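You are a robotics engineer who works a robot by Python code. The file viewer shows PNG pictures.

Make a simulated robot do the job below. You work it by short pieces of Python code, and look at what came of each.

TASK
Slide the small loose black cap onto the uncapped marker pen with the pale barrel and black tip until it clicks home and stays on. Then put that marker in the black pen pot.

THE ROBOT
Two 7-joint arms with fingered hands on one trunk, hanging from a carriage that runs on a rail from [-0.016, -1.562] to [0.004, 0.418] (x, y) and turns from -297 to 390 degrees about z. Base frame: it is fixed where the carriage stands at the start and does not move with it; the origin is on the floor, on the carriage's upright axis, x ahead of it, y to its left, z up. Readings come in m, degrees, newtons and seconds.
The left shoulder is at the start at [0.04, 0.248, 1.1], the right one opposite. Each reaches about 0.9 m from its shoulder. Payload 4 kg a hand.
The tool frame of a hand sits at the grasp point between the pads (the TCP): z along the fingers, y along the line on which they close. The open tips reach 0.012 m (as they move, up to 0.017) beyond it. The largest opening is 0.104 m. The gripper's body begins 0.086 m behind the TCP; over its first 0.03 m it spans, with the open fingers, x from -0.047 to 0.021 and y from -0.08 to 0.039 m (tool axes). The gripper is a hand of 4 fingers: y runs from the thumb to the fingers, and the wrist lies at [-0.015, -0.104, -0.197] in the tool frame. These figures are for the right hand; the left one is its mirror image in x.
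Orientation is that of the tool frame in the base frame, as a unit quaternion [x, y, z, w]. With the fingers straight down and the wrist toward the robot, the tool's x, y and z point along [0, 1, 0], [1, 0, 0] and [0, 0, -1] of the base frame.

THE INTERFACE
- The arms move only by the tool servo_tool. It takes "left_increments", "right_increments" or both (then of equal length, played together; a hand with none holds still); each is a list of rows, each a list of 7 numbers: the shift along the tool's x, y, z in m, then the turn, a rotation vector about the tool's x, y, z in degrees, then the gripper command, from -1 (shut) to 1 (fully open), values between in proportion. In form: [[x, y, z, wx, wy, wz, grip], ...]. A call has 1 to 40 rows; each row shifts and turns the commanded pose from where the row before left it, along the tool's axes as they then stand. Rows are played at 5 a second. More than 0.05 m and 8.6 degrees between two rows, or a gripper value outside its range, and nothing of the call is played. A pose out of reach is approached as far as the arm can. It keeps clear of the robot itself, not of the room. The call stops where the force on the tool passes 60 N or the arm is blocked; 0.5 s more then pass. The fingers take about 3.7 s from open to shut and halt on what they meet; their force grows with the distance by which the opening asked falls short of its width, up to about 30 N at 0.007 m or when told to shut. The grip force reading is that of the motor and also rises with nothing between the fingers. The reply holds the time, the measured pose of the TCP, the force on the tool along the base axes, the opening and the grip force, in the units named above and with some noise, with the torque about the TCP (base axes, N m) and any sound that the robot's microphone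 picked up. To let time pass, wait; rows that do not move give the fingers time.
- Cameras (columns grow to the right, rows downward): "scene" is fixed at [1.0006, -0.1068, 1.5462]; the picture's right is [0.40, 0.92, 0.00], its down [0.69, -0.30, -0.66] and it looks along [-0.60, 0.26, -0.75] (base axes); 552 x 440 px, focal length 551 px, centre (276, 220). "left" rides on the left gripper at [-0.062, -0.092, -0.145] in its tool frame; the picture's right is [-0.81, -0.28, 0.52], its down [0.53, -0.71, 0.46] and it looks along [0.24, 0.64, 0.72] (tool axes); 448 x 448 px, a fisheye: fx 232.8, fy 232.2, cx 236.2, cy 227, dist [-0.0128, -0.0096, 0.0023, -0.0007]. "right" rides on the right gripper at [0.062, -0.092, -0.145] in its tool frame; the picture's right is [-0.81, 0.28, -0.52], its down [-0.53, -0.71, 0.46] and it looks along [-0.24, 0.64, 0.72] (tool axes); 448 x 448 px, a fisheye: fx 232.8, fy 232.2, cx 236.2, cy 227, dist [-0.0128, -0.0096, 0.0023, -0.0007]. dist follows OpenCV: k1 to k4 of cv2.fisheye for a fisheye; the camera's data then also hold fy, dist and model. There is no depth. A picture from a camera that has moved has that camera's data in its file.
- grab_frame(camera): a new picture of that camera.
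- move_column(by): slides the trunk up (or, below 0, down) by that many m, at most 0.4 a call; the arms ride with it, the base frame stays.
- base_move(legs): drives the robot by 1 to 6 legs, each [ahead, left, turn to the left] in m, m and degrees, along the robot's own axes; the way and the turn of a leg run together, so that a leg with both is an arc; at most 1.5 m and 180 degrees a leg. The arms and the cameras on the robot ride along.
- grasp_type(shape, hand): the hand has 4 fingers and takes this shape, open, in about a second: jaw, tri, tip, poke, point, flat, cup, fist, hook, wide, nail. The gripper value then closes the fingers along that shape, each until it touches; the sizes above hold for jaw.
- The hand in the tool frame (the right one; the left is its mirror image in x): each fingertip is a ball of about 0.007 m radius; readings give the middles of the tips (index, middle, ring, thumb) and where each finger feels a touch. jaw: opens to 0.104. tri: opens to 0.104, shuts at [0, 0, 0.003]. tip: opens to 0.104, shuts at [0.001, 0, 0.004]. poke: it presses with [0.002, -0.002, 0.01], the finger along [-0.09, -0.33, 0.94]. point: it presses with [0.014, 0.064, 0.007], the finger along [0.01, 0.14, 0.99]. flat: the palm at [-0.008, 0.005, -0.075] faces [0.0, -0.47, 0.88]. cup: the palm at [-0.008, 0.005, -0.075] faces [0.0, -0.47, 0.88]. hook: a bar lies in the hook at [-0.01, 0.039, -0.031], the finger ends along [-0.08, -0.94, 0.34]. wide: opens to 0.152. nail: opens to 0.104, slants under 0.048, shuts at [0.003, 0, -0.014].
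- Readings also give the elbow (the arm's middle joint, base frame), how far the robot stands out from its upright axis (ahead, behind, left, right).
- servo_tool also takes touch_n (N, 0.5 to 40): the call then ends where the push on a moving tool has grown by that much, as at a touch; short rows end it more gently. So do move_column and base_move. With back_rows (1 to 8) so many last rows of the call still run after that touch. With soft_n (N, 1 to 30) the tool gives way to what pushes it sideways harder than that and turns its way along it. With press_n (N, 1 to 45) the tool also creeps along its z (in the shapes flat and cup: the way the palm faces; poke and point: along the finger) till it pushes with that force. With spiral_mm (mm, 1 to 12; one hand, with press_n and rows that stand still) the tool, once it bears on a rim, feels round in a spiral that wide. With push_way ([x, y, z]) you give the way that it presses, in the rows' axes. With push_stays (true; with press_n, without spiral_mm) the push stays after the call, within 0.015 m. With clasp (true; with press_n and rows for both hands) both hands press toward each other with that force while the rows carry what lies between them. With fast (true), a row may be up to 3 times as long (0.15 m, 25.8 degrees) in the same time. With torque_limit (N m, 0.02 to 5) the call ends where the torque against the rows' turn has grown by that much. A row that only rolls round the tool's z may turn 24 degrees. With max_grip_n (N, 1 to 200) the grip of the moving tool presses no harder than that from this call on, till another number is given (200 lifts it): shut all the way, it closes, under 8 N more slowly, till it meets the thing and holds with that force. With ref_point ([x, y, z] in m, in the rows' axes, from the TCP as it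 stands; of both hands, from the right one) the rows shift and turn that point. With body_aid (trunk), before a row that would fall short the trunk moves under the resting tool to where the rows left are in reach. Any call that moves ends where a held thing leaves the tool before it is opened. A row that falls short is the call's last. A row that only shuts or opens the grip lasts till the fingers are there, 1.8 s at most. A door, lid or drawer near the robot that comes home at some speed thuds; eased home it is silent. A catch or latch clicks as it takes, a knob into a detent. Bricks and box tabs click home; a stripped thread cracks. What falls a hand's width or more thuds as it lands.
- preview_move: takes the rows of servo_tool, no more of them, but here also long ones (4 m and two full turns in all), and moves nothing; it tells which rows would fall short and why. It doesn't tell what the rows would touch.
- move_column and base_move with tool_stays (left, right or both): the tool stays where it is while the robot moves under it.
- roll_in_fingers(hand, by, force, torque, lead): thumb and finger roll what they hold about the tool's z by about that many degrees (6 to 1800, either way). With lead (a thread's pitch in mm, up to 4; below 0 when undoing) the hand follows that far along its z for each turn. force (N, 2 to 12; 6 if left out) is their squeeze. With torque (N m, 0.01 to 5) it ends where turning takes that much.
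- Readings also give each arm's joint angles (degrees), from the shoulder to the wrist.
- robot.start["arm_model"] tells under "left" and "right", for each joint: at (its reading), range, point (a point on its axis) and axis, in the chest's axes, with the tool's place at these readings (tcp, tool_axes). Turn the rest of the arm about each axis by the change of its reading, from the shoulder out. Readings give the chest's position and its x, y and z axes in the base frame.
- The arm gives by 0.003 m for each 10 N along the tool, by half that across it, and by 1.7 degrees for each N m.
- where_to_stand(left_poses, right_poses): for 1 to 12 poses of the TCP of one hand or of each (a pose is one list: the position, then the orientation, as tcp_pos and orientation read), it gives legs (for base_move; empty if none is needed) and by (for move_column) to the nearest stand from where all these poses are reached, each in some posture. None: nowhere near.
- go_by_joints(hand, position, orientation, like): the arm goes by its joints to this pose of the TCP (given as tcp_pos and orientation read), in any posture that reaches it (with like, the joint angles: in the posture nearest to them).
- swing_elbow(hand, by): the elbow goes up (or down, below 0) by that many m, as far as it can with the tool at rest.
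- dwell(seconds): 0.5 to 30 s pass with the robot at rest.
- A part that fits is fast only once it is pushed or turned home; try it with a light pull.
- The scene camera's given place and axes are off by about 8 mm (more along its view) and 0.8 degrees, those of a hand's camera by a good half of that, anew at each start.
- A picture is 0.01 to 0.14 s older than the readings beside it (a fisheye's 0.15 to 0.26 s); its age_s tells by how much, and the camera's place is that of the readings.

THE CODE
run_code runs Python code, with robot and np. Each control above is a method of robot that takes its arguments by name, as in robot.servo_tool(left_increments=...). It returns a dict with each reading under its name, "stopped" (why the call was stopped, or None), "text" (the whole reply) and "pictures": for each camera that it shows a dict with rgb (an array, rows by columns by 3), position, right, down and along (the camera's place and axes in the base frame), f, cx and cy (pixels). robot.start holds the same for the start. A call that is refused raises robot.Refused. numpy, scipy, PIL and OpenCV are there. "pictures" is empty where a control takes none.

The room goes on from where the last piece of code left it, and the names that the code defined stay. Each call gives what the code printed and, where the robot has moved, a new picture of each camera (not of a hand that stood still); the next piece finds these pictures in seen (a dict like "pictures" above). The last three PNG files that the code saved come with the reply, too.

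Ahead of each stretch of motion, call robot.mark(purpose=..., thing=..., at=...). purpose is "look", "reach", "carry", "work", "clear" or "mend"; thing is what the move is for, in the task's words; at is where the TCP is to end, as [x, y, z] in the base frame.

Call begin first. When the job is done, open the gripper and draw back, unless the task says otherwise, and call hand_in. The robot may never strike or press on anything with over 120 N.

Request:
begin()

```text
The code runs in /workdir/runs/start0.
clock: 0.0
left_tcp_pos: [0.4912, 0.291, 1.1188]
left_orientation: [0.708, 0.707, 0.0, 0.0]
left_wrist_force: [-0.5, -0.5, 0.9]
left_torque: [0.0, -0.01, 0.0]
left_width: 0.1034
left_grip_force: 0.0
left_shape: jaw
left_fingertips: [[-0.006, 0.0578, 0.0037], [0.0112, 0.0592, 0.004], [0.0283, 0.0599, -0.0004], [-0.0005, -0.0589, 0.0021]]
left_joint angles: [68.5, 50.5, -24.8, 115.7, 63.7, -114.5, 39.2]
left_elbow: [0.2513, 0.4907, 1.0493]
right_tcp_pos: [0.5967, -0.2216, 1.15]
right_orientation: [0.706, 0.708, 0.0, 0.0]
right_wrist_force: [-0.4, -0.3, 0.3]
right_torque: [-0.01, 0.0, 0.02]
right_width: 0.1039
right_grip_force: 0.0
right_shape: jaw
right_fingertips: [[0.0062, 0.0582, 0.0031], [-0.011, 0.0591, 0.0043], [-0.0286, 0.0583, 0.0], [0.0, -0.0593, 0.0018]]
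right_joint angles: [98.1, 43.1, -61.8, 91.8, -110.6, 97.7, -137.9]
right_elbow: [0.2931, -0.4505, 1.1501]
trunk travel left (down, up): [-0.382, 0.381]
robot x, y, heading: [-0.0009, 0.0007, 0.1]
stands out: [0.672, 0.094, 0.574, 0.531]
chest position: [-0.0004, -0.0002, 1.0998]
chest axes: [[1.0, 0.0, 0.0], [0.0, 1.0, 0.0], [0.0, 0.0, 1.0]]
at 0 s; pictures: scene, right, left
```

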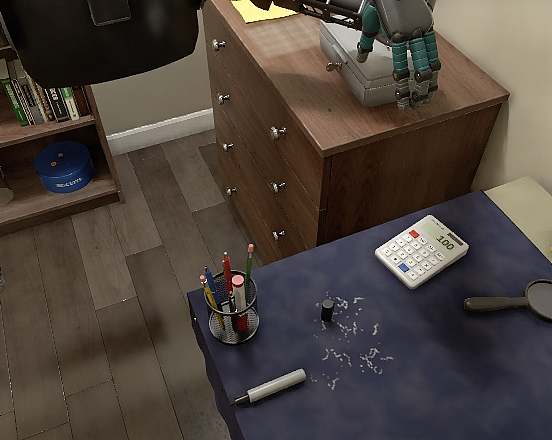

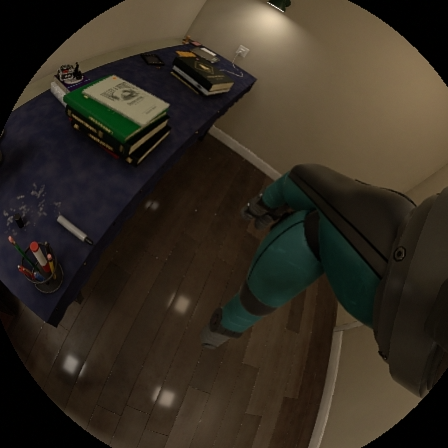

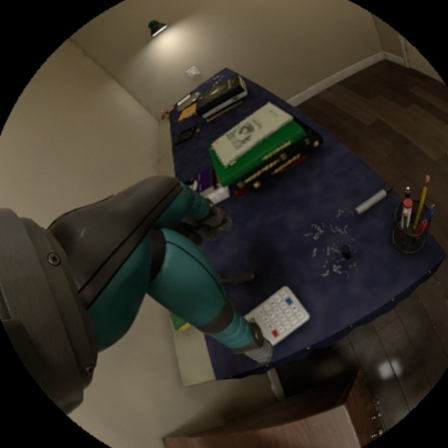

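```python
import cv2, json
from PIL import Image
from scipy.spatial.transform import Rotation as R
st=robot.start
print(st.keys())
for k,p in st['pictures'].items():
    print(k,{a:b for a,b in p.items() if a!='rgb'})
print(st['arm_model'])
def crop(p,x0,y0,x1,y1,s,name,gain=1.0):
    a=p['rgb'][y0:y1,x0:x1].astype(float)
    a=(255*(a/255)**(1/gain)).clip(0,255).astype(np.uint8)
    im=cv2.resize(a,None,fx=s,fy=s,interpolation=cv2.INTER_CUBIC)
    Image.fromarray(im).save(name)
P0=st['pictures']
crop(P0['scene'],180,230,400,430,5,'a.png',1.4)
crop(P0['left'],320,160,448,290,7,'b.png',1.6)
crop(P0['right'],0,180,120,310,7,'c.png',1.6)
```

```text
dict_keys(['stopped', 'text', 'clock', 'left_tcp_pos', 'left_orientation', 'left_wrist_force', 'left_torque', 'left_width', 'left_grip_force', 'left_shape', 'left_fingertips', 'left_joint angles', 'left_elbow', 'right_tcp_pos', 'right_orientation', 'right_wrist_force', 'right_torque', 'right_width', 'right_grip_force', 'right_shape', 'right_fingertips', 'right_joint angles', 'right_elbow', 'trunk travel left (down, up)', 'robot x, y, heading', 'stands out', 'chest position', 'chest axes', 'pictures', 'arm_model'])
scene {'position': array([ 1.0006, -0.1068,  1.5462]), 'right': array([0.4012, 0.916 , 0.    ]), 'down': array([ 0.6908, -0.3026, -0.6567]), 'along': array([-0.6015,  0.2635, -0.7542]), 'f': 550.6, 'cx': 276.0, 'cy': 220.0, 'age_s': 0.076}
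right {'position': array([ 0.5054, -0.1585,  1.2957]), 'right': array([ 0.276 , -0.8105,  0.5166]), 'down': array([-0.7136, -0.5329, -0.4547]), 'along': array([ 0.6439, -0.2431, -0.7254]), 'f': 232.8, 'cx': 236.2, 'cy': 227.0, 'fy': 232.2, 'dist': array([-0.0128, -0.0096,  0.0023, -0.0007]), 'model': 'fisheye', 'age_s': 0.199}
left {'position': array([0.4002, 0.2271, 1.2626]), 'right': array([-0.2761, -0.8095, -0.5182]), 'down': array([-0.7125,  0.5343, -0.4549]), 'along': array([ 0.6451,  0.2436, -0.7243]), 'f': 232.8, 'cx': 236.2, 'cy': 227.0, 'fy': 232.2, 'dist': array([-0.0128, -0.0096,  0.0023, -0.0007]), 'model': 'fisheye', 'age_s': 0.224}
{'left': {'at': [68.54, 50.46, -24.83, 115.71, 63.74, -114.49, 39.22], 'range': [[-66.0, 170.0], [-23.0, 147.0], [-147.0, 147.0], [2.0, 144.0], [-164.0, 164.0], [-115.0, 115.0], [-172.0, 172.0]], 'point': [[0.04, 0.1765, 0.0], [0.04, 0.2483, 0.0], [0.0977, 0.3233, -0.0226], [0.2517, 0.4903, -0.0532], [0.3119, 0.4434, 0.035], [0.3868, 0.3058, 0.2156], [0.4199, 0.3058, 0.1716]], 'axis': [[0.0, -1.0, 0.0], [0.3658, 0.0, 0.9307], [-0.5925, -0.7712, 0.2329], [0.4978, -0.5778, -0.6468], [-0.3136, 0.5754, -0.7554], [-0.5049, -0.7748, -0.3805], [-0.6018, 0.0, 0.7986]], 'slides': [False, False, False, False, False, False, False], 'tcp': [0.4913, 0.2908, 0.0183], 'tool_axes': [[0.0, 1.0, 0.0], [1.0, 0.0, 0.0], [0.0, 0.0, -1.0]]}, 'right': {'at': [98.14, 43.08, -61.83, 91.77, -110.59, 97.67, -137.89], 'range': [[-66.0, 170.0], [-23.0, 147.0], [-147.0, 147.0], [2.0, 144.0], [-164.0, 164.0], [-115.0, 115.0], [-172.0, 172.0]], 'point': [[0.04, -0.1765, 0.0], [0.04, -0.2483, 0.0], [0.1104, -0.3148, 0.0101], [0.2909, -0.4501, 0.0506], [0.3706, -0.3957, 0.116], [0.4917, -0.2369, 0.2473], [0.5248, -0.2368, 0.2033]], 'axis': [[0.0, -1.0, 0.0], [0.1415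, 0.0, -0.9899], [0.723, -0.6831, 0.1034], [-0.444, -0.3448, 0.8271], [0.5067, 0.6647, 0.5491], [-0.5357, 0.7417, -0.4035], [0.6018, 0.0002, -0.7987]], 'slides': [False, False, False, False, False, False, False], 'tcp': [0.5962, -0.2218, 0.05], 'tool_axes': [[-0.0002, 1.0, 0.0001], [1.0, 0.0002, 0.0], [0.0, 0.0001, -1.0]]}}
at 0 s; pictures: a.png, b.png, c.png
```

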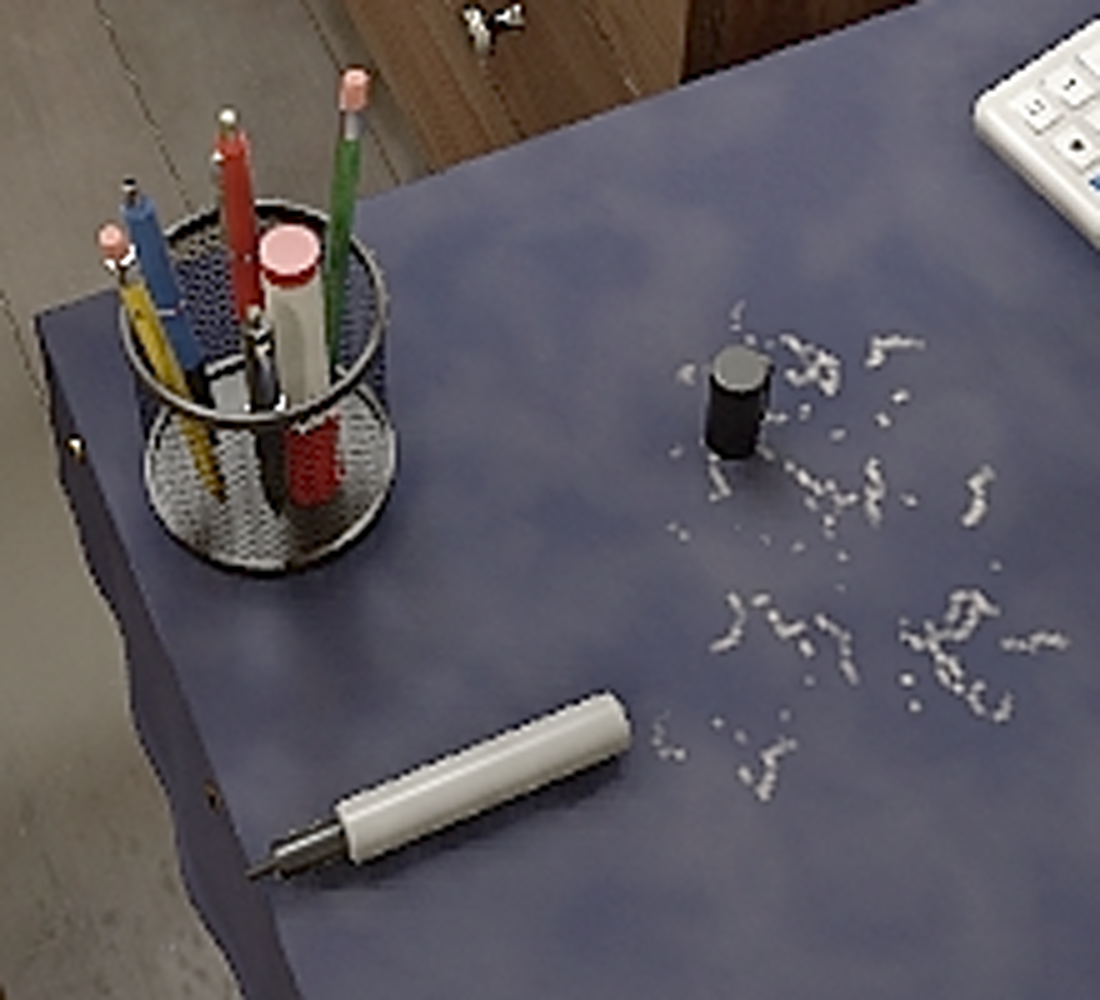

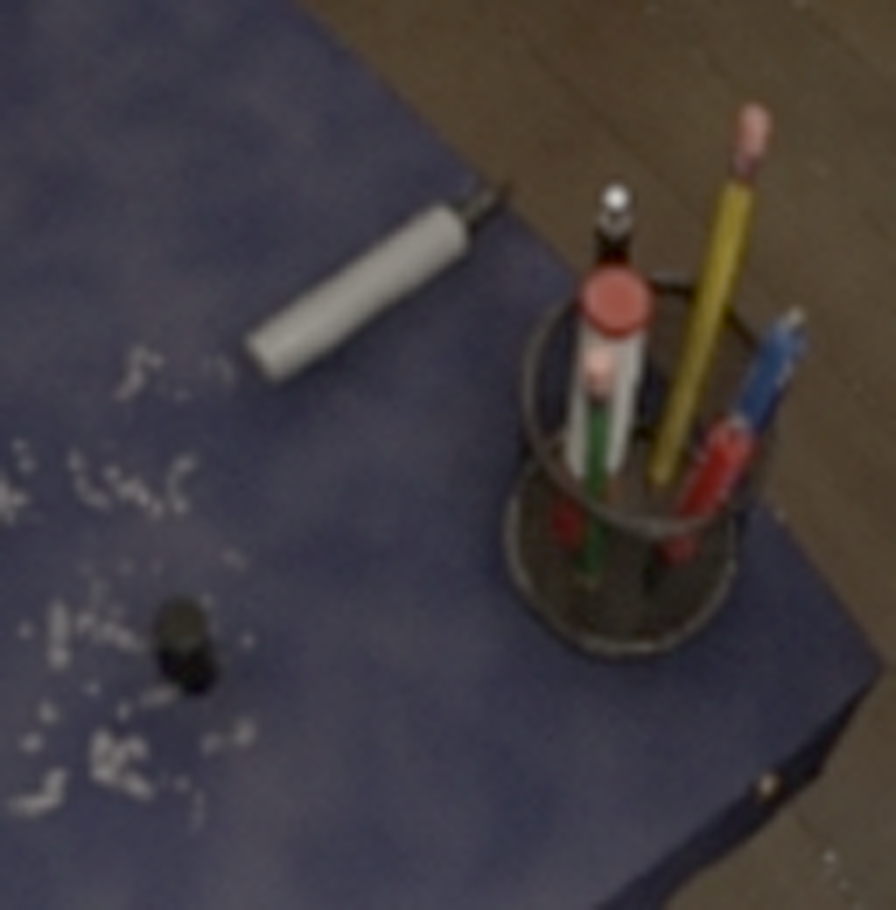

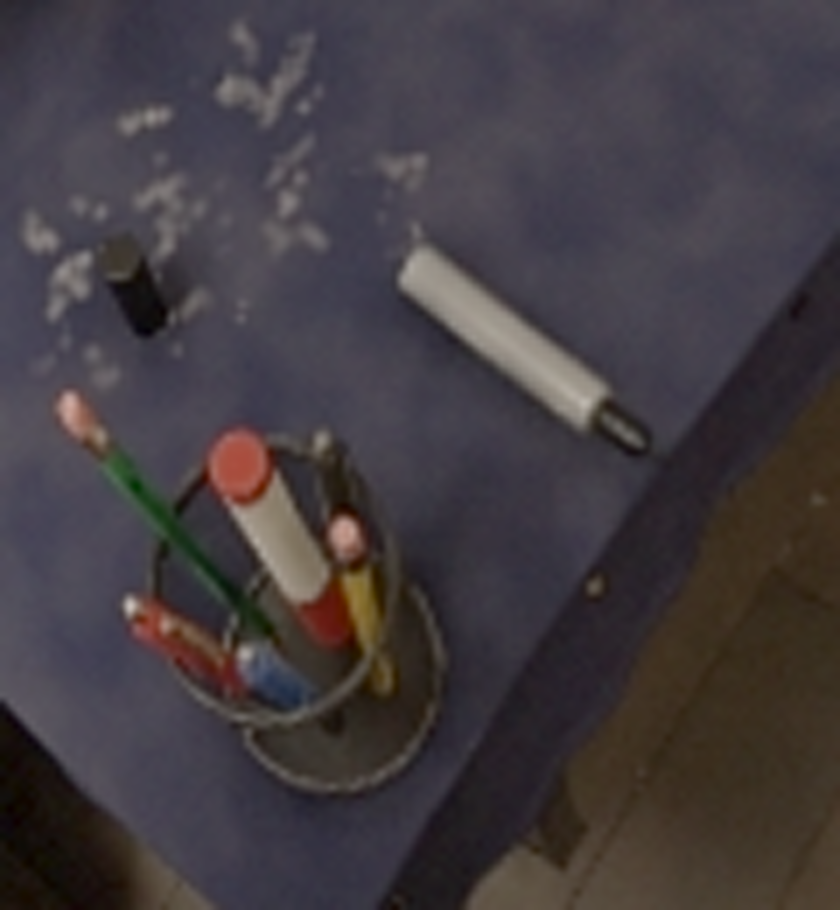

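```python
np.set_printoptions(precision=4,suppress=True,linewidth=150)
def ray(p,u,v):
    if p.get('model')=='fisheye':
        K=np.array([[p['f'],0,p['cx']],[0,p['fy'],p['cy']],[0,0,1]])
        x=(u-p['cx'])/p['f'];y=(v-p['cy'])/p['fy']
        td=np.hypot(x,y);t=td;k=p['dist']
        for _ in range(30):
            t=td/(1+k[0]*t**2+k[1]*t**4+k[2]*t**6+k[3]*t**8)
        d=np.array([np.sin(t)*x/td,np.sin(t)*y/td,np.cos(t)])
    else:
        d=np.array([(u-p['cx'])/p['f'],(v-p['cy'])/p['f'],1])
    d=d[0]*np.array(p['right'])+d[1]*np.array(p['down'])+d[2]*np.array(p['along'])
    return np.array(p['position']),d/np.linalg.norm(d)
def proj(p,X):
    X=np.atleast_2d(X)-p['position']
    x=X@p['right'];y=X@p['down'];z=X@p['along']
    if p.get('model')=='fisheye':
        r=np.hypot(x,y);t=np.arctan2(r,z);k=p['dist']
        td=t*(1+k[0]*t**2+k[1]*t**4+k[2]*t**6+k[3]*t**8)
        return np.stack([p['cx']+p['f']*td*x/r,p['cy']+p['fy']*td*y/r],1).squeeze()
    return np.stack([p['cx']+p['f']*x/z,p['cy']+p['f']*y/z],1).squeeze()
def tri(obs):
    A=np.zeros((3,3));b=np.zeros(3)
    rs=[ray(p,u,v) for p,(u,v) in obs]
    for o,d in rs:
        M=np.eye(3)-np.outer(d,d);A+=M;b+=M@o
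    X=np.linalg.solve(A,b)
    return X,[round(float(np.linalg.norm(np.cross(X-o,d))),4) for o,d in rs]
def onz(p,uv,z):
    o,d=ray(p,*uv);return o+d*(z-o[2])/d[2]
def cu(x0,y0,s): return lambda u,v:(x0+(u+.5)/s-.5,y0+(v+.5)/s-.5)
S=cu(180,230,5);L=cu(320,160,7);Rr=cu(0,180,7)
pts={'captop':[(741,368),(181,622),(122,256)],
'capbot':[(732,443),(194,673),(148,320)],
'mk_back':[(618,718),(262,362),(412,265)],
'mk_shoulder':[(347,832),(455,224),(600,412)],
'mk_tip':[(250,877),(508,187),(660,462)],
'redtop':[(289,249),(616,298),(239,464)],
'greentop':[(354,78),(598,358),(70,403)],
'yeltop':[(110,238),(755,113),(345,528)],
'potbot':[(271,468),(622,542),(340,672)],
'potrim':[(254,310),(650,403),(275,582)],
'corner':[(36,316),(884,662),None]}
for k,v in pts.items():
    obs=[(P0[c],f(*uv)) for c,f,uv in zip(['scene','left','right'],[S,L,Rr],v) if uv]
    print(k,*tri(obs))
```

```text
captop [0.6007 0.1687 0.7969] [0.0093, 0.0079, 0.0096]
capbot [0.6006 0.1695 0.752 ] [0.0098, 0.0073, 0.0089]
mk_back [0.6785 0.0892 0.7643] [0.0091, 0.0073, 0.0093]
mk_shoulder [ 0.6789 -0.0018  0.764 ] [0.0069, 0.0062, 0.008]
mk_tip [ 0.6789 -0.0306  0.761 ] [0.0085, 0.0059, 0.0078]
redtop [0.5632 0.0335 0.8907] [0.0087, 0.0063, 0.0082]
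greentop [0.5389 0.0655 0.9263] [0.0093, 0.0067, 0.0085]
yeltop [ 0.5633 -0.0174  0.9261] [0.0082, 0.0058, 0.0082]
potbot [0.5507 0.0244 0.7545] [0.0087, 0.0068, 0.0093]
potrim [0.5504 0.0249 0.8455] [0.009, 0.0066, 0.0084]
corner [ 0.4546 -0.032   0.743 ] [0.0042, 0.0042]
at 0 s; pictures: none, as the robot has not moved
```

```python
def avg(cam,n=6):
    fr=[robot.grab_frame(camera=cam)['pictures'][cam] for _ in range(n)]
    p=dict(fr[-1]);p['rgb']=np.mean([f['rgb'].astype(float) for f in fr],0)
    for k in ['position','right','down','along']: p[k]=np.mean([f[k] for f in fr],0)
    p['cam']=cam
    return p
A0={c:avg(c) for c in ['scene','left','right']}
r=robot.grab_frame(camera='scene');print(r['text'])
crop(A0['scene'],0,0,552,440,2.5,'a.png',1.5)
crop(A0['left'],0,0,448,448,3,'b.png',1.7)
crop(A0['right'],0,0,448,448,3,'c.png',1.7)
```

```text
taken
at 0 s; pictures: a.png, b.png, c.png
```

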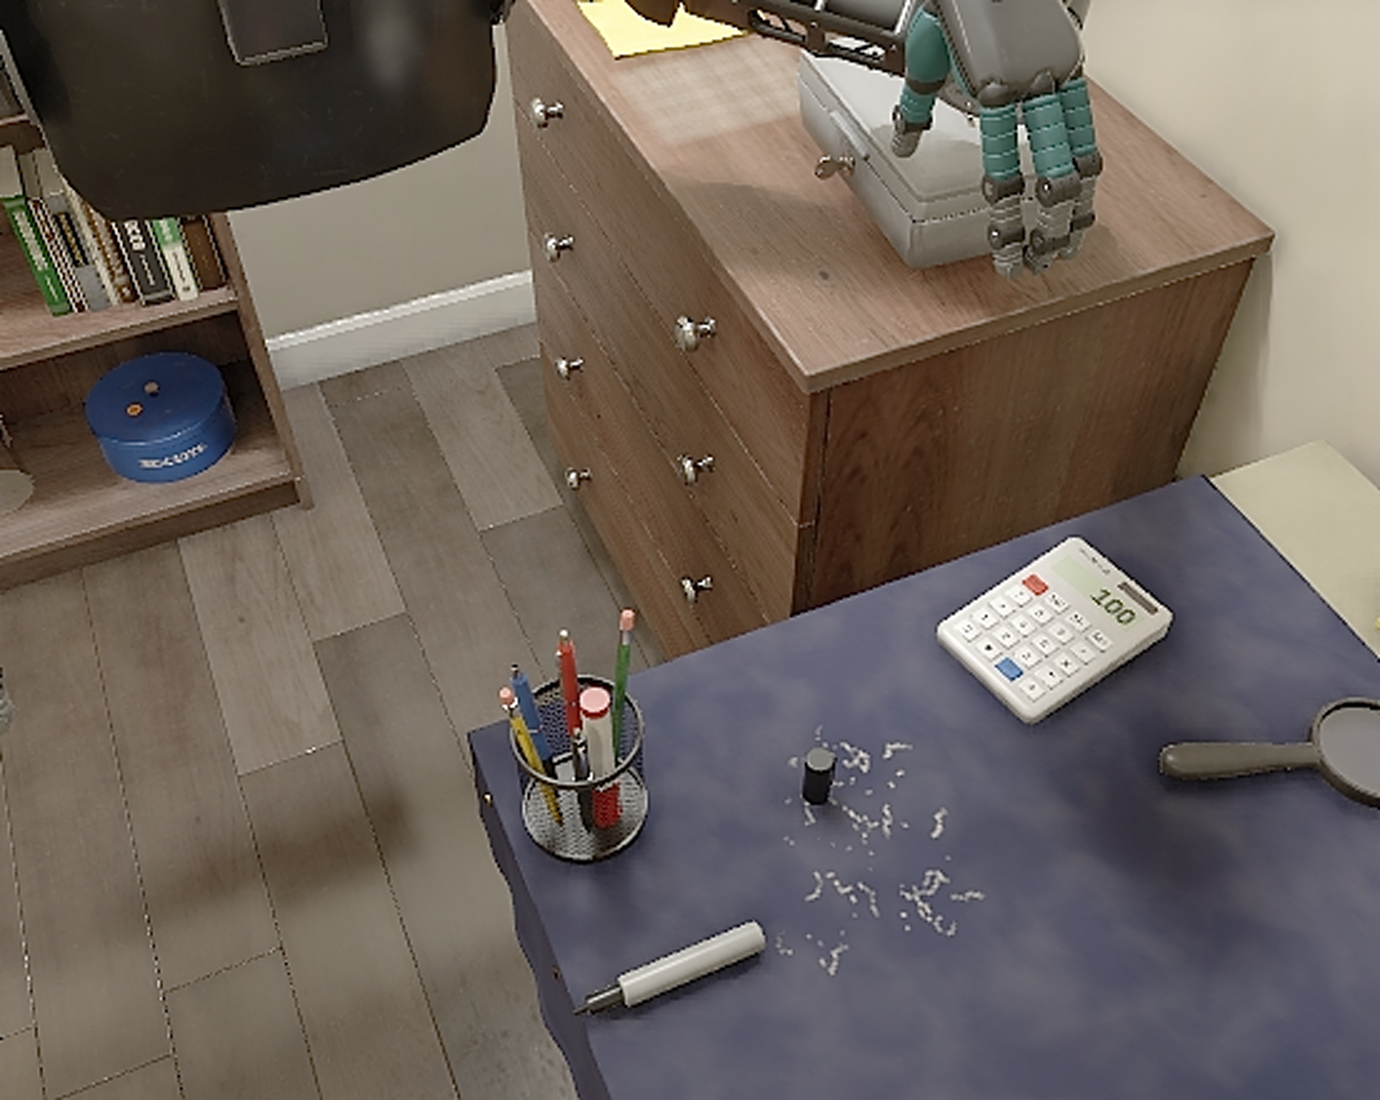

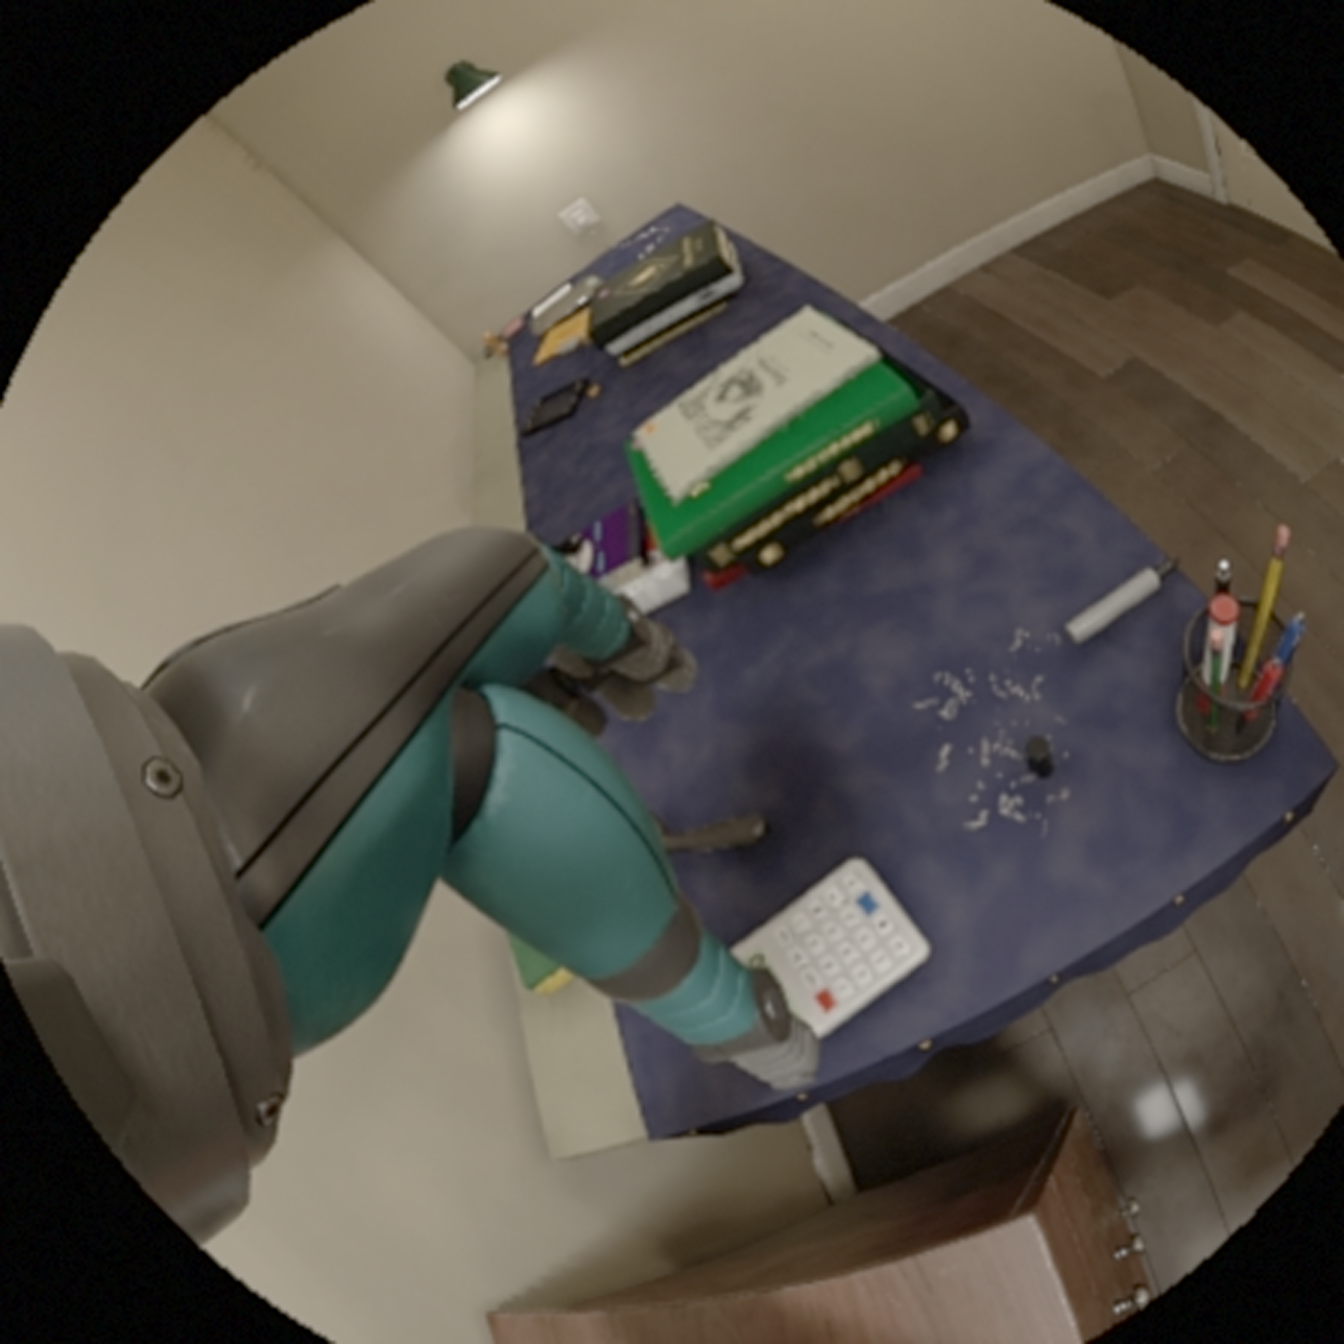

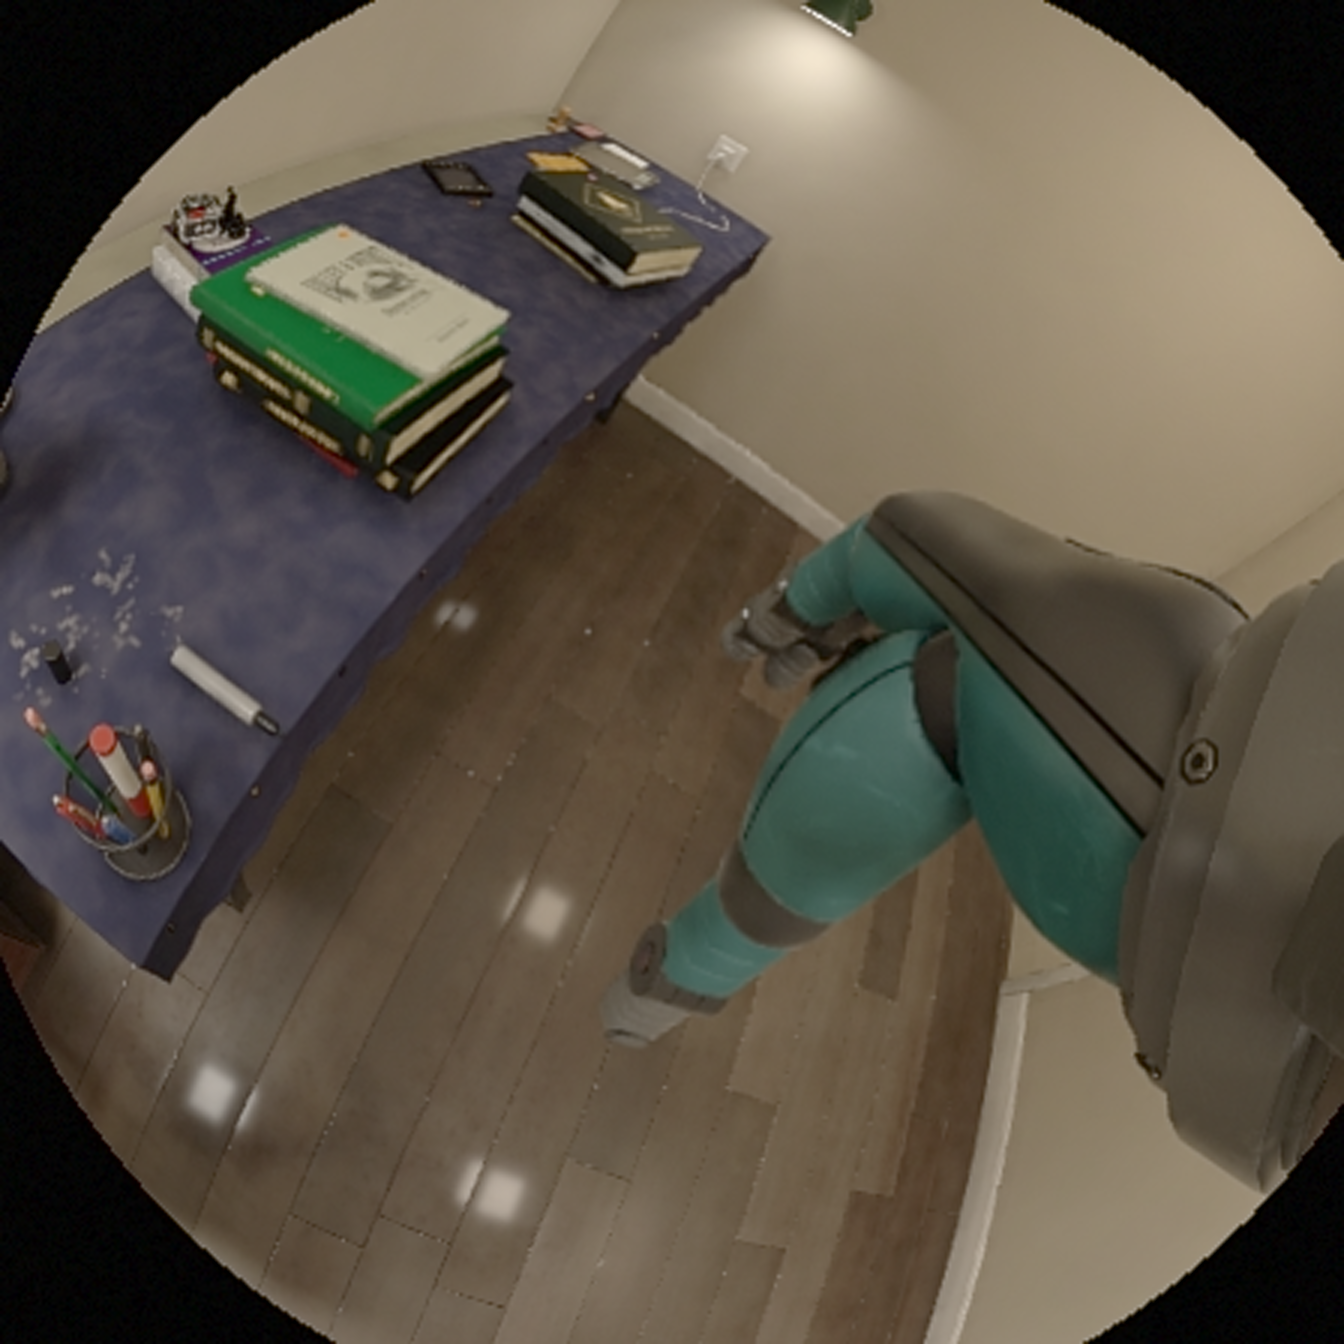

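```python
crop(A0['scene'],185,235,275,355,10,'a.png',1.5)
crop(A0['left'],380,165,448,260,12,'b.png',1.8)
crop(A0['right'],0,228,75,300,14,'c.png',1.8)
```

```text
at 0 s; pictures: a.png, b.png, c.png
```

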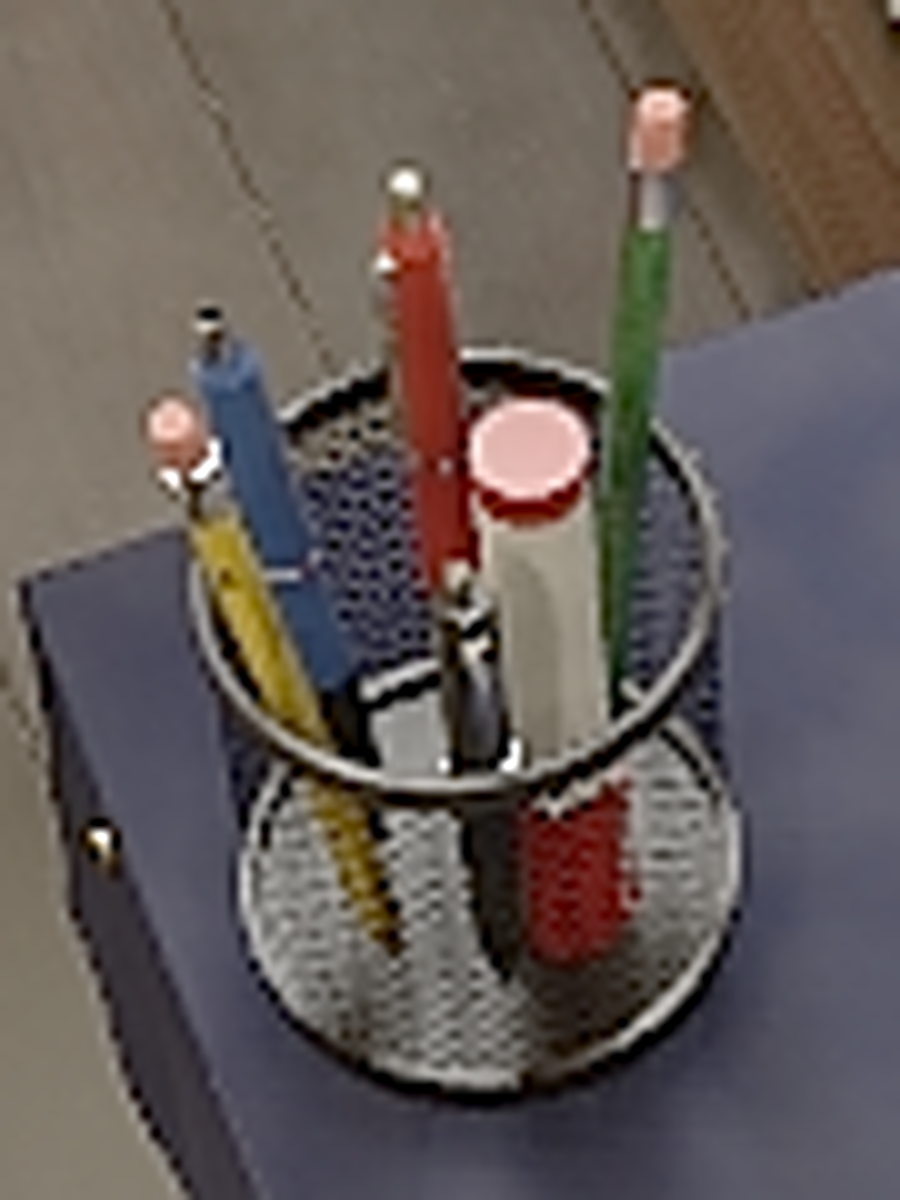

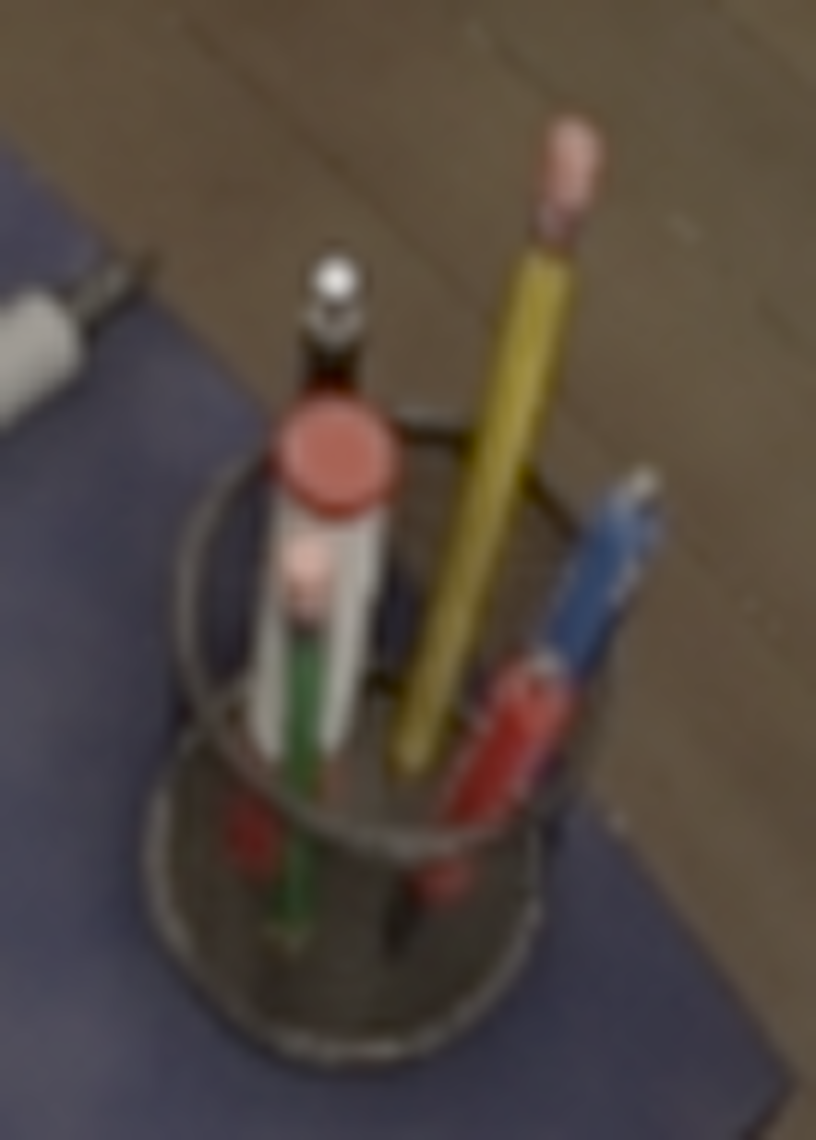

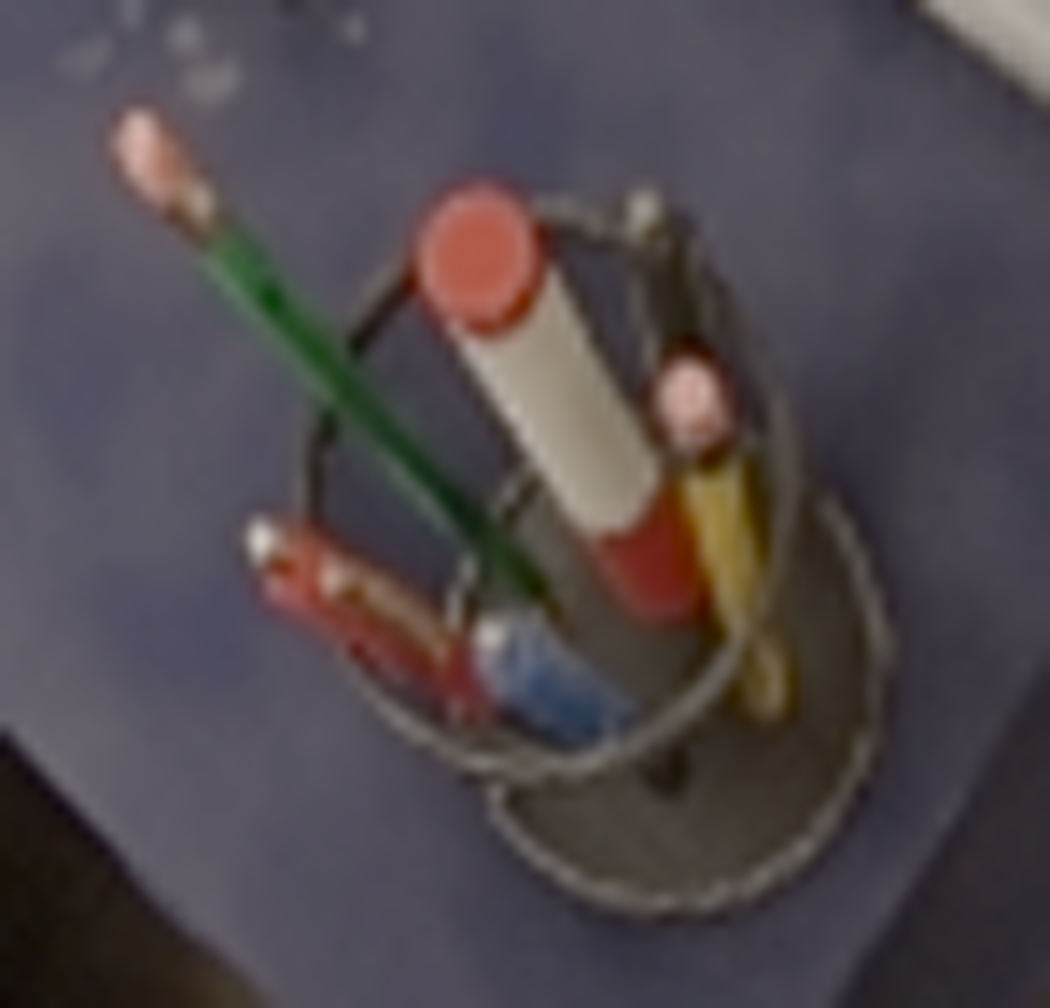

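```python
from scipy.optimize import least_squares
OBS=[] # (name, picture, uv, sigma)
def add(name,p,uv,s=0.4): OBS.append((name,p,np.array(uv,float),s))
for k in ['captop','capbot','mk_back','mk_shoulder','mk_tip','potbot','potrim','corner']:
    for c,f,uv in zip(['scene','left','right'],[S,L,Rr],pts[k]):
        if uv: add(k,A0[c],f(*uv),0.6)
S2=cu(185,235,10);L2=cu(380,165,12);R2=cu(0,228,14)
p2={'redtop':[(530,449),(336,453),(478,255)],'greentop':[(661,103),(308,556),(138,135)],'yeltop':[(171,418),(573,138),(690,388)],
'blacktop':[(458,573),(336,277),(645,208)],'bluetop':[(208,322),(642,482),(490,636)],'redpentop':[(405,182),(546,660),(262,538)]}
for k,v in p2.items():
    for c,f,uv in zip(['scene','left','right'],[S2,L2,R2],v): add(k,A0[c],f(*uv),0.35)
S3=cu(0,0,2.5);H3=cu(0,0,3)
p3={'calc_red':[(1035,584),(825,1000),None],'calc_blue':[(1009,669),(867,903),None],'tack1':[(488,798),None,(255,791)],
'bookdot':[None,(650,428),(343,235)],'bookc1':[None,(808,308),(510,314)],'farcorner':[None,(680,204),(771,238)],'socket':[None,(579,215),(728,153)],
'clothc':[(1203,477),(648,1138),None],'tablec':[(1320,441),(554,1158),None],'dresser1':[(806,378),(1030,1216),None],'dresser2':[(1273,232),(490,1312),None],'bookc2':[None,(676,501),(246,276)]}
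for k,v in p3.items():
    for c,f,uv in zip(['scene','left','right'],[S3,H3,H3],v):
        if uv: add(k,A0[c],f(*uv),0.6)
CAL={c:np.zeros(6) for c in ['scene','left','right']}
def cor(p,cal=None):
    c=(cal or CAL)[p['cam']]
    M=np.stack([p['right'],p['down'],p['along']],1)
    q=dict(p);q['position']=p['position']+M@c[:3]
    M2=M@R.from_rotvec(c[3:]).as_matrix()
    q['right'],q['down'],q['along']=M2.T
    return q
TABLE=['corner','clothc','capbot']
KNOWN=[] # (X, picture, uv, sigma)
PT={}
def bundle(verbose=True):
    global CAL,ZT
    names=sorted({o[0] for o in OBS if sum(1 for q in OBS if q[0]==o[0])>1})
    x0=np.concatenate([CAL[c] for c in ['scene','left','right']]+[[0.75]]+[tri([(cor(o[1]),o[2]) for o in OBS if o[0]==n])[0] for n in names])
    ix={n:i for i,n in enumerate(names)}
    groups={}
    for o in OBS:
        if o[0] in ix: groups.setdefault(id(o[1]),[]).append(o)
    G=[(g[0][1],np.array([ix[o[0]] for o in g]),np.array([o[2] for o in g]),np.array([o[3] for o in g])) for g in groups.values()]
    def res(x):
        cal={'scene':x[:6],'left':x[6:12],'right':x[12:18]};X=x[19:].reshape(-1,3)
        r=[x[:3]/np.array([.005,.005,.009]),x[3:6]/np.radians(.5),x[6:9]/.003,x[9:12]/np.radians(.3),x[12:15]/.003,x[15:18]/np.radians(.3)]
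        for p,i,uv,s in G: r.append(((np.atleast_2d(proj(cor(p,cal),X[i]))-uv)/s[:,None]).ravel())
        for Xk,p,uv,s in KNOWN: r.append((proj(cor(p,cal),Xk)-uv)/s)
        r.append(np.array([(X[ix[n],2]-x[18])/.001 for n in names if n in TABLE or n.startswith('t_')]))
        return np.concatenate(r)
    s=least_squares(res,x0,loss='soft_l1',f_scale=2,x_scale=0.003)
    x=s.x;CAL={'scene':x[:6],'left':x[6:12],'right':x[12:18]};ZT=x[18]
    sd=np.sqrt(np.diag(np.linalg.inv(s.jac.T@s.jac)))
    for n in names: PT[n]=x[19:].reshape(-1,3)[ix[n]]
    print('cost',s.cost,len(s.fun)-len(x),'table',ZT,sd[18])
    for i,c in enumerate(CAL): print(c,CAL[c][:3],np.degrees(CAL[c][3:]),'sd',sd[6*i:6*i+3],np.degrees(sd[6*i+3:6*i+6]))
    if verbose:
        for n in names:
            if not n.startswith('t_'): print(n,PT[n],sd[19:].reshape(-1,3)[ix[n]],[round(float(np.linalg.norm(proj(cor(o[1]),PT[n])-o[2])),1) for o in OBS if o[0]==n])
bundle()
```

```text
cost 51.5619965680429 54 table 0.7479638886064804 0.006483362081887433
scene [ 0.0057 -0.0012 -0.0071] [-0.046   0.5897  0.1848] sd [0.004  0.0037 0.0063] [0.2516 0.2711 0.2279]
left [-0.0001 -0.0033  0.0009] [ 0.1094 -0.2632  0.1101] sd [0.0026 0.0032 0.0023] [0.2233 0.235  0.2092]
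right [-0.0015  0.0042 -0.0011] [-0.0603 -0.2007 -0.2471] sd [0.0027 0.0028 0.0023] [0.2229 0.2289 0.2471]
blacktop [0.5833 0.0196 0.8948] [0.0028 0.0027 0.0047] [0.2, 0.3, 0.4]
bluetop [0.5264 0.0029 0.8935] [0.0028 0.0027 0.0048] [0.4, 0.2, 0.4]
bookc1 [1.1597 0.0755 0.8763] [0.0105 0.0039 0.0072] [0.0, 0.0]
bookc2 [0.9855 0.3239 0.8717] [0.0079 0.0052 0.0068] [0.3, 0.3]
bookdot [1.131  0.3127 0.8776] [0.0105 0.0056 0.0073] [0.3, 0.3]
calc_blue [0.5752 0.3424 0.764 ] [0.0034 0.0046 0.0065] [0.1, 0.2]
calc_red [0.5191 0.4004 0.7679] [0.0034 0.0051 0.0066] [0.1, 0.1]
capbot [0.6026 0.1752 0.7476] [0.0033 0.0034 0.0065] [0.3, 0.1, 0.4]
captop [0.6023 0.1747 0.7926] [0.0032 0.0033 0.006 ] [0.1, 0.2, 0.3]
clothc [0.466  0.6026 0.7478] [0.0039 0.0074 0.0066] [0.4, 0.4]
corner [ 0.4608 -0.0232  0.7484] [0.0033 0.0032 0.0065] [0.4, 0.6]
dresser1 [0.3179 0.308  0.8397] [0.004  0.0042 0.0064] [0.1, 0.1]
dresser2 [0.3224 0.7516 0.8476] [0.005 0.01  0.007] [0.4, 0.6]
farcorner [ 2.4696 -0.0334  0.7432] [0.0644 0.0086 0.0194] [0.3, 0.3]
greentop [0.5389 0.0705 0.9249] [0.0027 0.0027 0.0044] [0.1, 0.1, 0.2]
mk_back [0.6808 0.0941 0.7596] [0.0035 0.0031 0.0064] [0.2, 0.2, 0.5]
mk_shoulder [0.6806 0.0031 0.7601] [0.0035 0.003  0.0064] [0.6, 0.6, 0.4]
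mk_tip [ 0.6805 -0.0269  0.757 ] [0.0035 0.0031 0.0064] [0.3, 0.3, 0.7]
potbot [0.5514 0.0291 0.7516] [0.0032 0.003  0.0065] [0.2, 0.3, 0.4]
potrim [0.5507 0.0294 0.8437] [0.0029 0.0028 0.0054] [0.3, 0.4, 0.5]
redpentop [0.515  0.0377 0.8949] [0.0028 0.0027 0.0048] [0.0, 0.1, 0.1]
redtop [0.5637 0.0383 0.8886] [0.0028 0.0027 0.0048] [0.0, 0.1, 0.1]
socket [2.5055 0.2141 0.8845] [0.0639 0.0099 0.0152] [0.1, 0.1]
tablec [0.4701 0.7214 0.7447] [0.0042 0.0092 0.0077] [0.2, 0.2]
tack1 [ 0.5901 -0.0395  0.8698] [0.0031 0.0031 0.0055] [1.1, 11.6]
yeltop [ 0.5629 -0.0128  0.9248] [0.0028 0.0027 0.0045] [0.1, 0.1, 0.1]
at 0 s; pictures: none, as the robot has not moved
```

```python
OBS[:]=[o for o in OBS if o[0]!='tack1']
add('tack1',A0['scene'],S3(488,798),.6);add('tack1',A0['right'],H3(171,928),.6)
add('tack2',A0['scene'],S3(555,972),.6);add('tack2',A0['right'],H3(255,791),.6)
bundle()
AM=st['arm_model']
def fk(h,q,chest=(0,0,1.1),head=0):
    m=AM[h];T=np.eye(4);T[:3,:3]=R.from_euler('z',head,degrees=True).as_matrix();T[:3,3]=chest;P=[]
    for i in range(7):
        p=np.array(m['point'][i]);a=np.array(m['axis'][i]);a=a/np.linalg.norm(a)
        P.append(T[:3,:3]@p+T[:3,3])
        M=R.from_rotvec(a*np.radians(q[i]-m['at'][i])).as_matrix()
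        Ti=np.eye(4);Ti[:3,:3]=M;Ti[:3,3]=p-M@p;T=T@Ti
    return T[:3,:3]@np.array(m['tcp'])+T[:3,3],T[:3,:3]@np.array(m['tool_axes']).T,np.array(P)
def ik(h,pos,rot,q0,chest=(0,0,1.1),head=0):
    rg=np.array(AM[h]['range']);q0=np.clip(q0,rg[:,0]+.1,rg[:,1]-.1)
    def res(q):
        p,M,_=fk(h,q,chest,head)
        return np.concatenate([(p-pos)*1000,np.degrees((R.from_matrix(M)*rot.inv()).as_rotvec())*3,(q-q0)*.01])
    s=least_squares(res,q0,bounds=(rg[:,0],rg[:,1]))
    return s.x,np.linalg.norm(s.fun[:6]),fk(h,s.x,chest,head)[2]
cur=dict(st)
def pose(h): return np.array(cur[h+'_tcp_pos']),R.from_quat(cur[h+'_orientation'])
DOWN=R.from_matrix(np.array([[0,1,0],[1,0,0],[0,0,-1.]]).T)
def Rb(ax,a): return R.from_euler(ax,a,degrees=True)
for tilt in [0,8,12,15]:
    Rg=Rb('y',tilt)*DOWN
    for ch in [(0,0,1.1),(0,0,1.15),(0,0,1.2)]:
        q,e,P=ik('left',np.array([.68,.035,.762]),Rg,np.array(AM['left']['at']),ch)
        print(tilt,ch,q.round(0),round(e,1),'elbow',P[3],'wrist',P[5])
```

```text
cost 14.59671642351941 55 table 0.7480646587234658 0.006310630581465236
scene [ 0.0054 -0.001  -0.005 ] [-0.0474  0.6356  0.15  ] sd [0.0039 0.0036 0.0061] [0.2506 0.2631 0.2269]
left [-0.0001 -0.0028  0.0013] [ 0.1262 -0.2804  0.0992] sd [0.0026 0.003  0.0024] [0.2245 0.2362 0.2087]
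right [-0.0009  0.0038 -0.0014] [-0.0816 -0.2269 -0.2508] sd [0.0026 0.0027 0.0023] [0.2227 0.2302 0.2418]
blacktop [0.5833 0.0201 0.8946] [0.0028 0.0027 0.0046] [0.2, 0.3, 0.4]
bluetop [0.5265 0.0034 0.8931] [0.0028 0.0027 0.0046] [0.4, 0.1, 0.3]
bookc1 [1.1607 0.0758 0.8758] [0.0104 0.0039 0.0071] [0.1, 0.1]
bookc2 [0.986  0.3244 0.8714] [0.0079 0.0052 0.0067] [0.4, 0.4]
bookdot [1.1317 0.3132 0.8773] [0.0103 0.0055 0.0071] [0.2, 0.2]
calc_blue [0.5752 0.3425 0.7641] [0.0034 0.0045 0.0063] [0.2, 0.2]
calc_red [0.5191 0.4005 0.7679] [0.0034 0.005  0.0065] [0.1, 0.2]
capbot [0.6025 0.1756 0.7477] [0.0033 0.0034 0.0063] [0.3, 0.1, 0.4]
captop [0.6022 0.1751 0.7927] [0.0032 0.0033 0.0058] [0.1, 0.2, 0.4]
clothc [0.466  0.6024 0.7479] [0.0039 0.0073 0.0064] [0.4, 0.4]
corner [ 0.461  -0.0224  0.7485] [0.0033 0.0031 0.0063] [0.4, 0.7]
dresser1 [0.3181 0.3083 0.8392] [0.0039 0.0041 0.0063] [0.1, 0.1]
dresser2 [0.3227 0.7511 0.8477] [0.005  0.0098 0.0069] [0.4, 0.6]
farcorner [ 2.472  -0.0331  0.7426] [0.0635 0.0086 0.0192] [0.3, 0.3]
greentop [0.5389 0.0709 0.9246] [0.0027 0.0026 0.0043] [0.1, 0.1, 0.2]
mk_back [0.6807 0.0945 0.7598] [0.0035 0.0031 0.0062] [0.2, 0.2, 0.4]
mk_shoulder [0.6805 0.0036 0.7603] [0.0035 0.003  0.0062] [0.6, 0.5, 0.6]
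mk_tip [ 0.6804 -0.0262  0.7572] [0.0035 0.003  0.0063] [0.2, 0.3, 0.5]
potbot [0.5514 0.0297 0.7514] [0.0031 0.003  0.0063] [0.3, 0.3, 0.4]
potrim [0.5508 0.0299 0.8435] [0.0029 0.0028 0.0052] [0.3, 0.3, 0.6]
redpentop [0.515  0.0382 0.8946] [0.0027 0.0026 0.0046] [0.0, 0.1, 0.1]
redtop [0.5637 0.0388 0.8884] [0.0028 0.0027 0.0047] [0.1, 0.1, 0.1]
socket [2.5079 0.2147 0.8841] [0.0631 0.0099 0.015 ] [0.2, 0.2]
tablec [0.4701 0.721  0.745 ] [0.0042 0.009  0.0075] [0.2, 0.2]
tack1 [ 0.501  -0.0234  0.7242] [0.0034 0.0032 0.0074] [0.1, 0.2]
tack2 [ 0.6375 -0.0249  0.7251] [0.0035 0.0031 0.007 ] [0.2, 0.3]
yeltop [ 0.5629 -0.0123  0.9245] [0.0027 0.0026 0.0043] [0.1, 0.1, 0.1]
0 (0, 0, 1.1) [ 56.  12. -59.  70.  23. -72.  49.] 0.0 elbow [0.3169 0.2886 0.9329] wrist [0.5755 0.05   0.9593]
0 (0, 0, 1.15) [ 53.  10. -60.  65.  21. -66.  50.] 0.0 elbow [0.3081 0.2801 0.9674] wrist [0.5755 0.05   0.9593]
0 (0, 0, 1.2) [ 51.   8. -61.  59.  18. -60.  50.] 0.0 elbow [0.3006 0.2666 1.0052] wrist [0.5755 0.05   0.9593]
8 (0, 0, 1.1) [ 59.   8. -57.  62.  31. -75.  44.] 0.0 elbow [0.3282 0.2691 0.9493] wrist [0.604  0.05   0.9719]
8 (0, 0, 1.15) [ 57.   7. -58.  57.  29. -70.  44.] 0.0 elbow [0.3204 0.2597 0.9843] wrist [0.604  0.05   0.9719]
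8 (0, 0, 1.2) [ 54.   4. -59.  49.  27. -63.  43.] 0.0 elbow [0.3139 0.2443 1.0234] wrist [0.604  0.05   0.9719]
12 (0, 0, 1.1) [ 61.   6. -57.  57.  34. -77.  41.] 0.0 elbow [0.3335 0.257  0.9587] wrist [0.6188 0.05   0.9767]
12 (0, 0, 1.15) [ 59.   4. -57.  51.  32. -71.  40.] 0.0 elbow [0.3263 0.2467 0.9943] wrist [0.6188 0.05   0.9767]
12 (0, 0, 1.2) [ 57.   1. -58.  43.  30. -64.  39.] 0.0 elbow [0.3204 0.2292 1.035 ] wrist [0.6188 0.05   0.9767]
15 (0, 0, 1.1) [ 63.   4. -56.  52.  36. -78.  38.] 0.0 elbow [0.3374 0.2467 0.9666] wrist [0.6301 0.05   0.9796]
15 (0, 0, 1.15) [ 60.   2. -57.  47.  34. -72.  38.] 0.0 elbow [0.3306 0.2352 1.0031] wrist [0.6301 0.05   0.9796]
15 (0, 0, 1.2) [ 59.  -1. -57.  37.  33. -64.  36.] 0.0 elbow [0.3252 0.2148 1.0458] wrist [0.6301 0.05   0.9796]
at 0 s; pictures: none, as the robot has not moved
```

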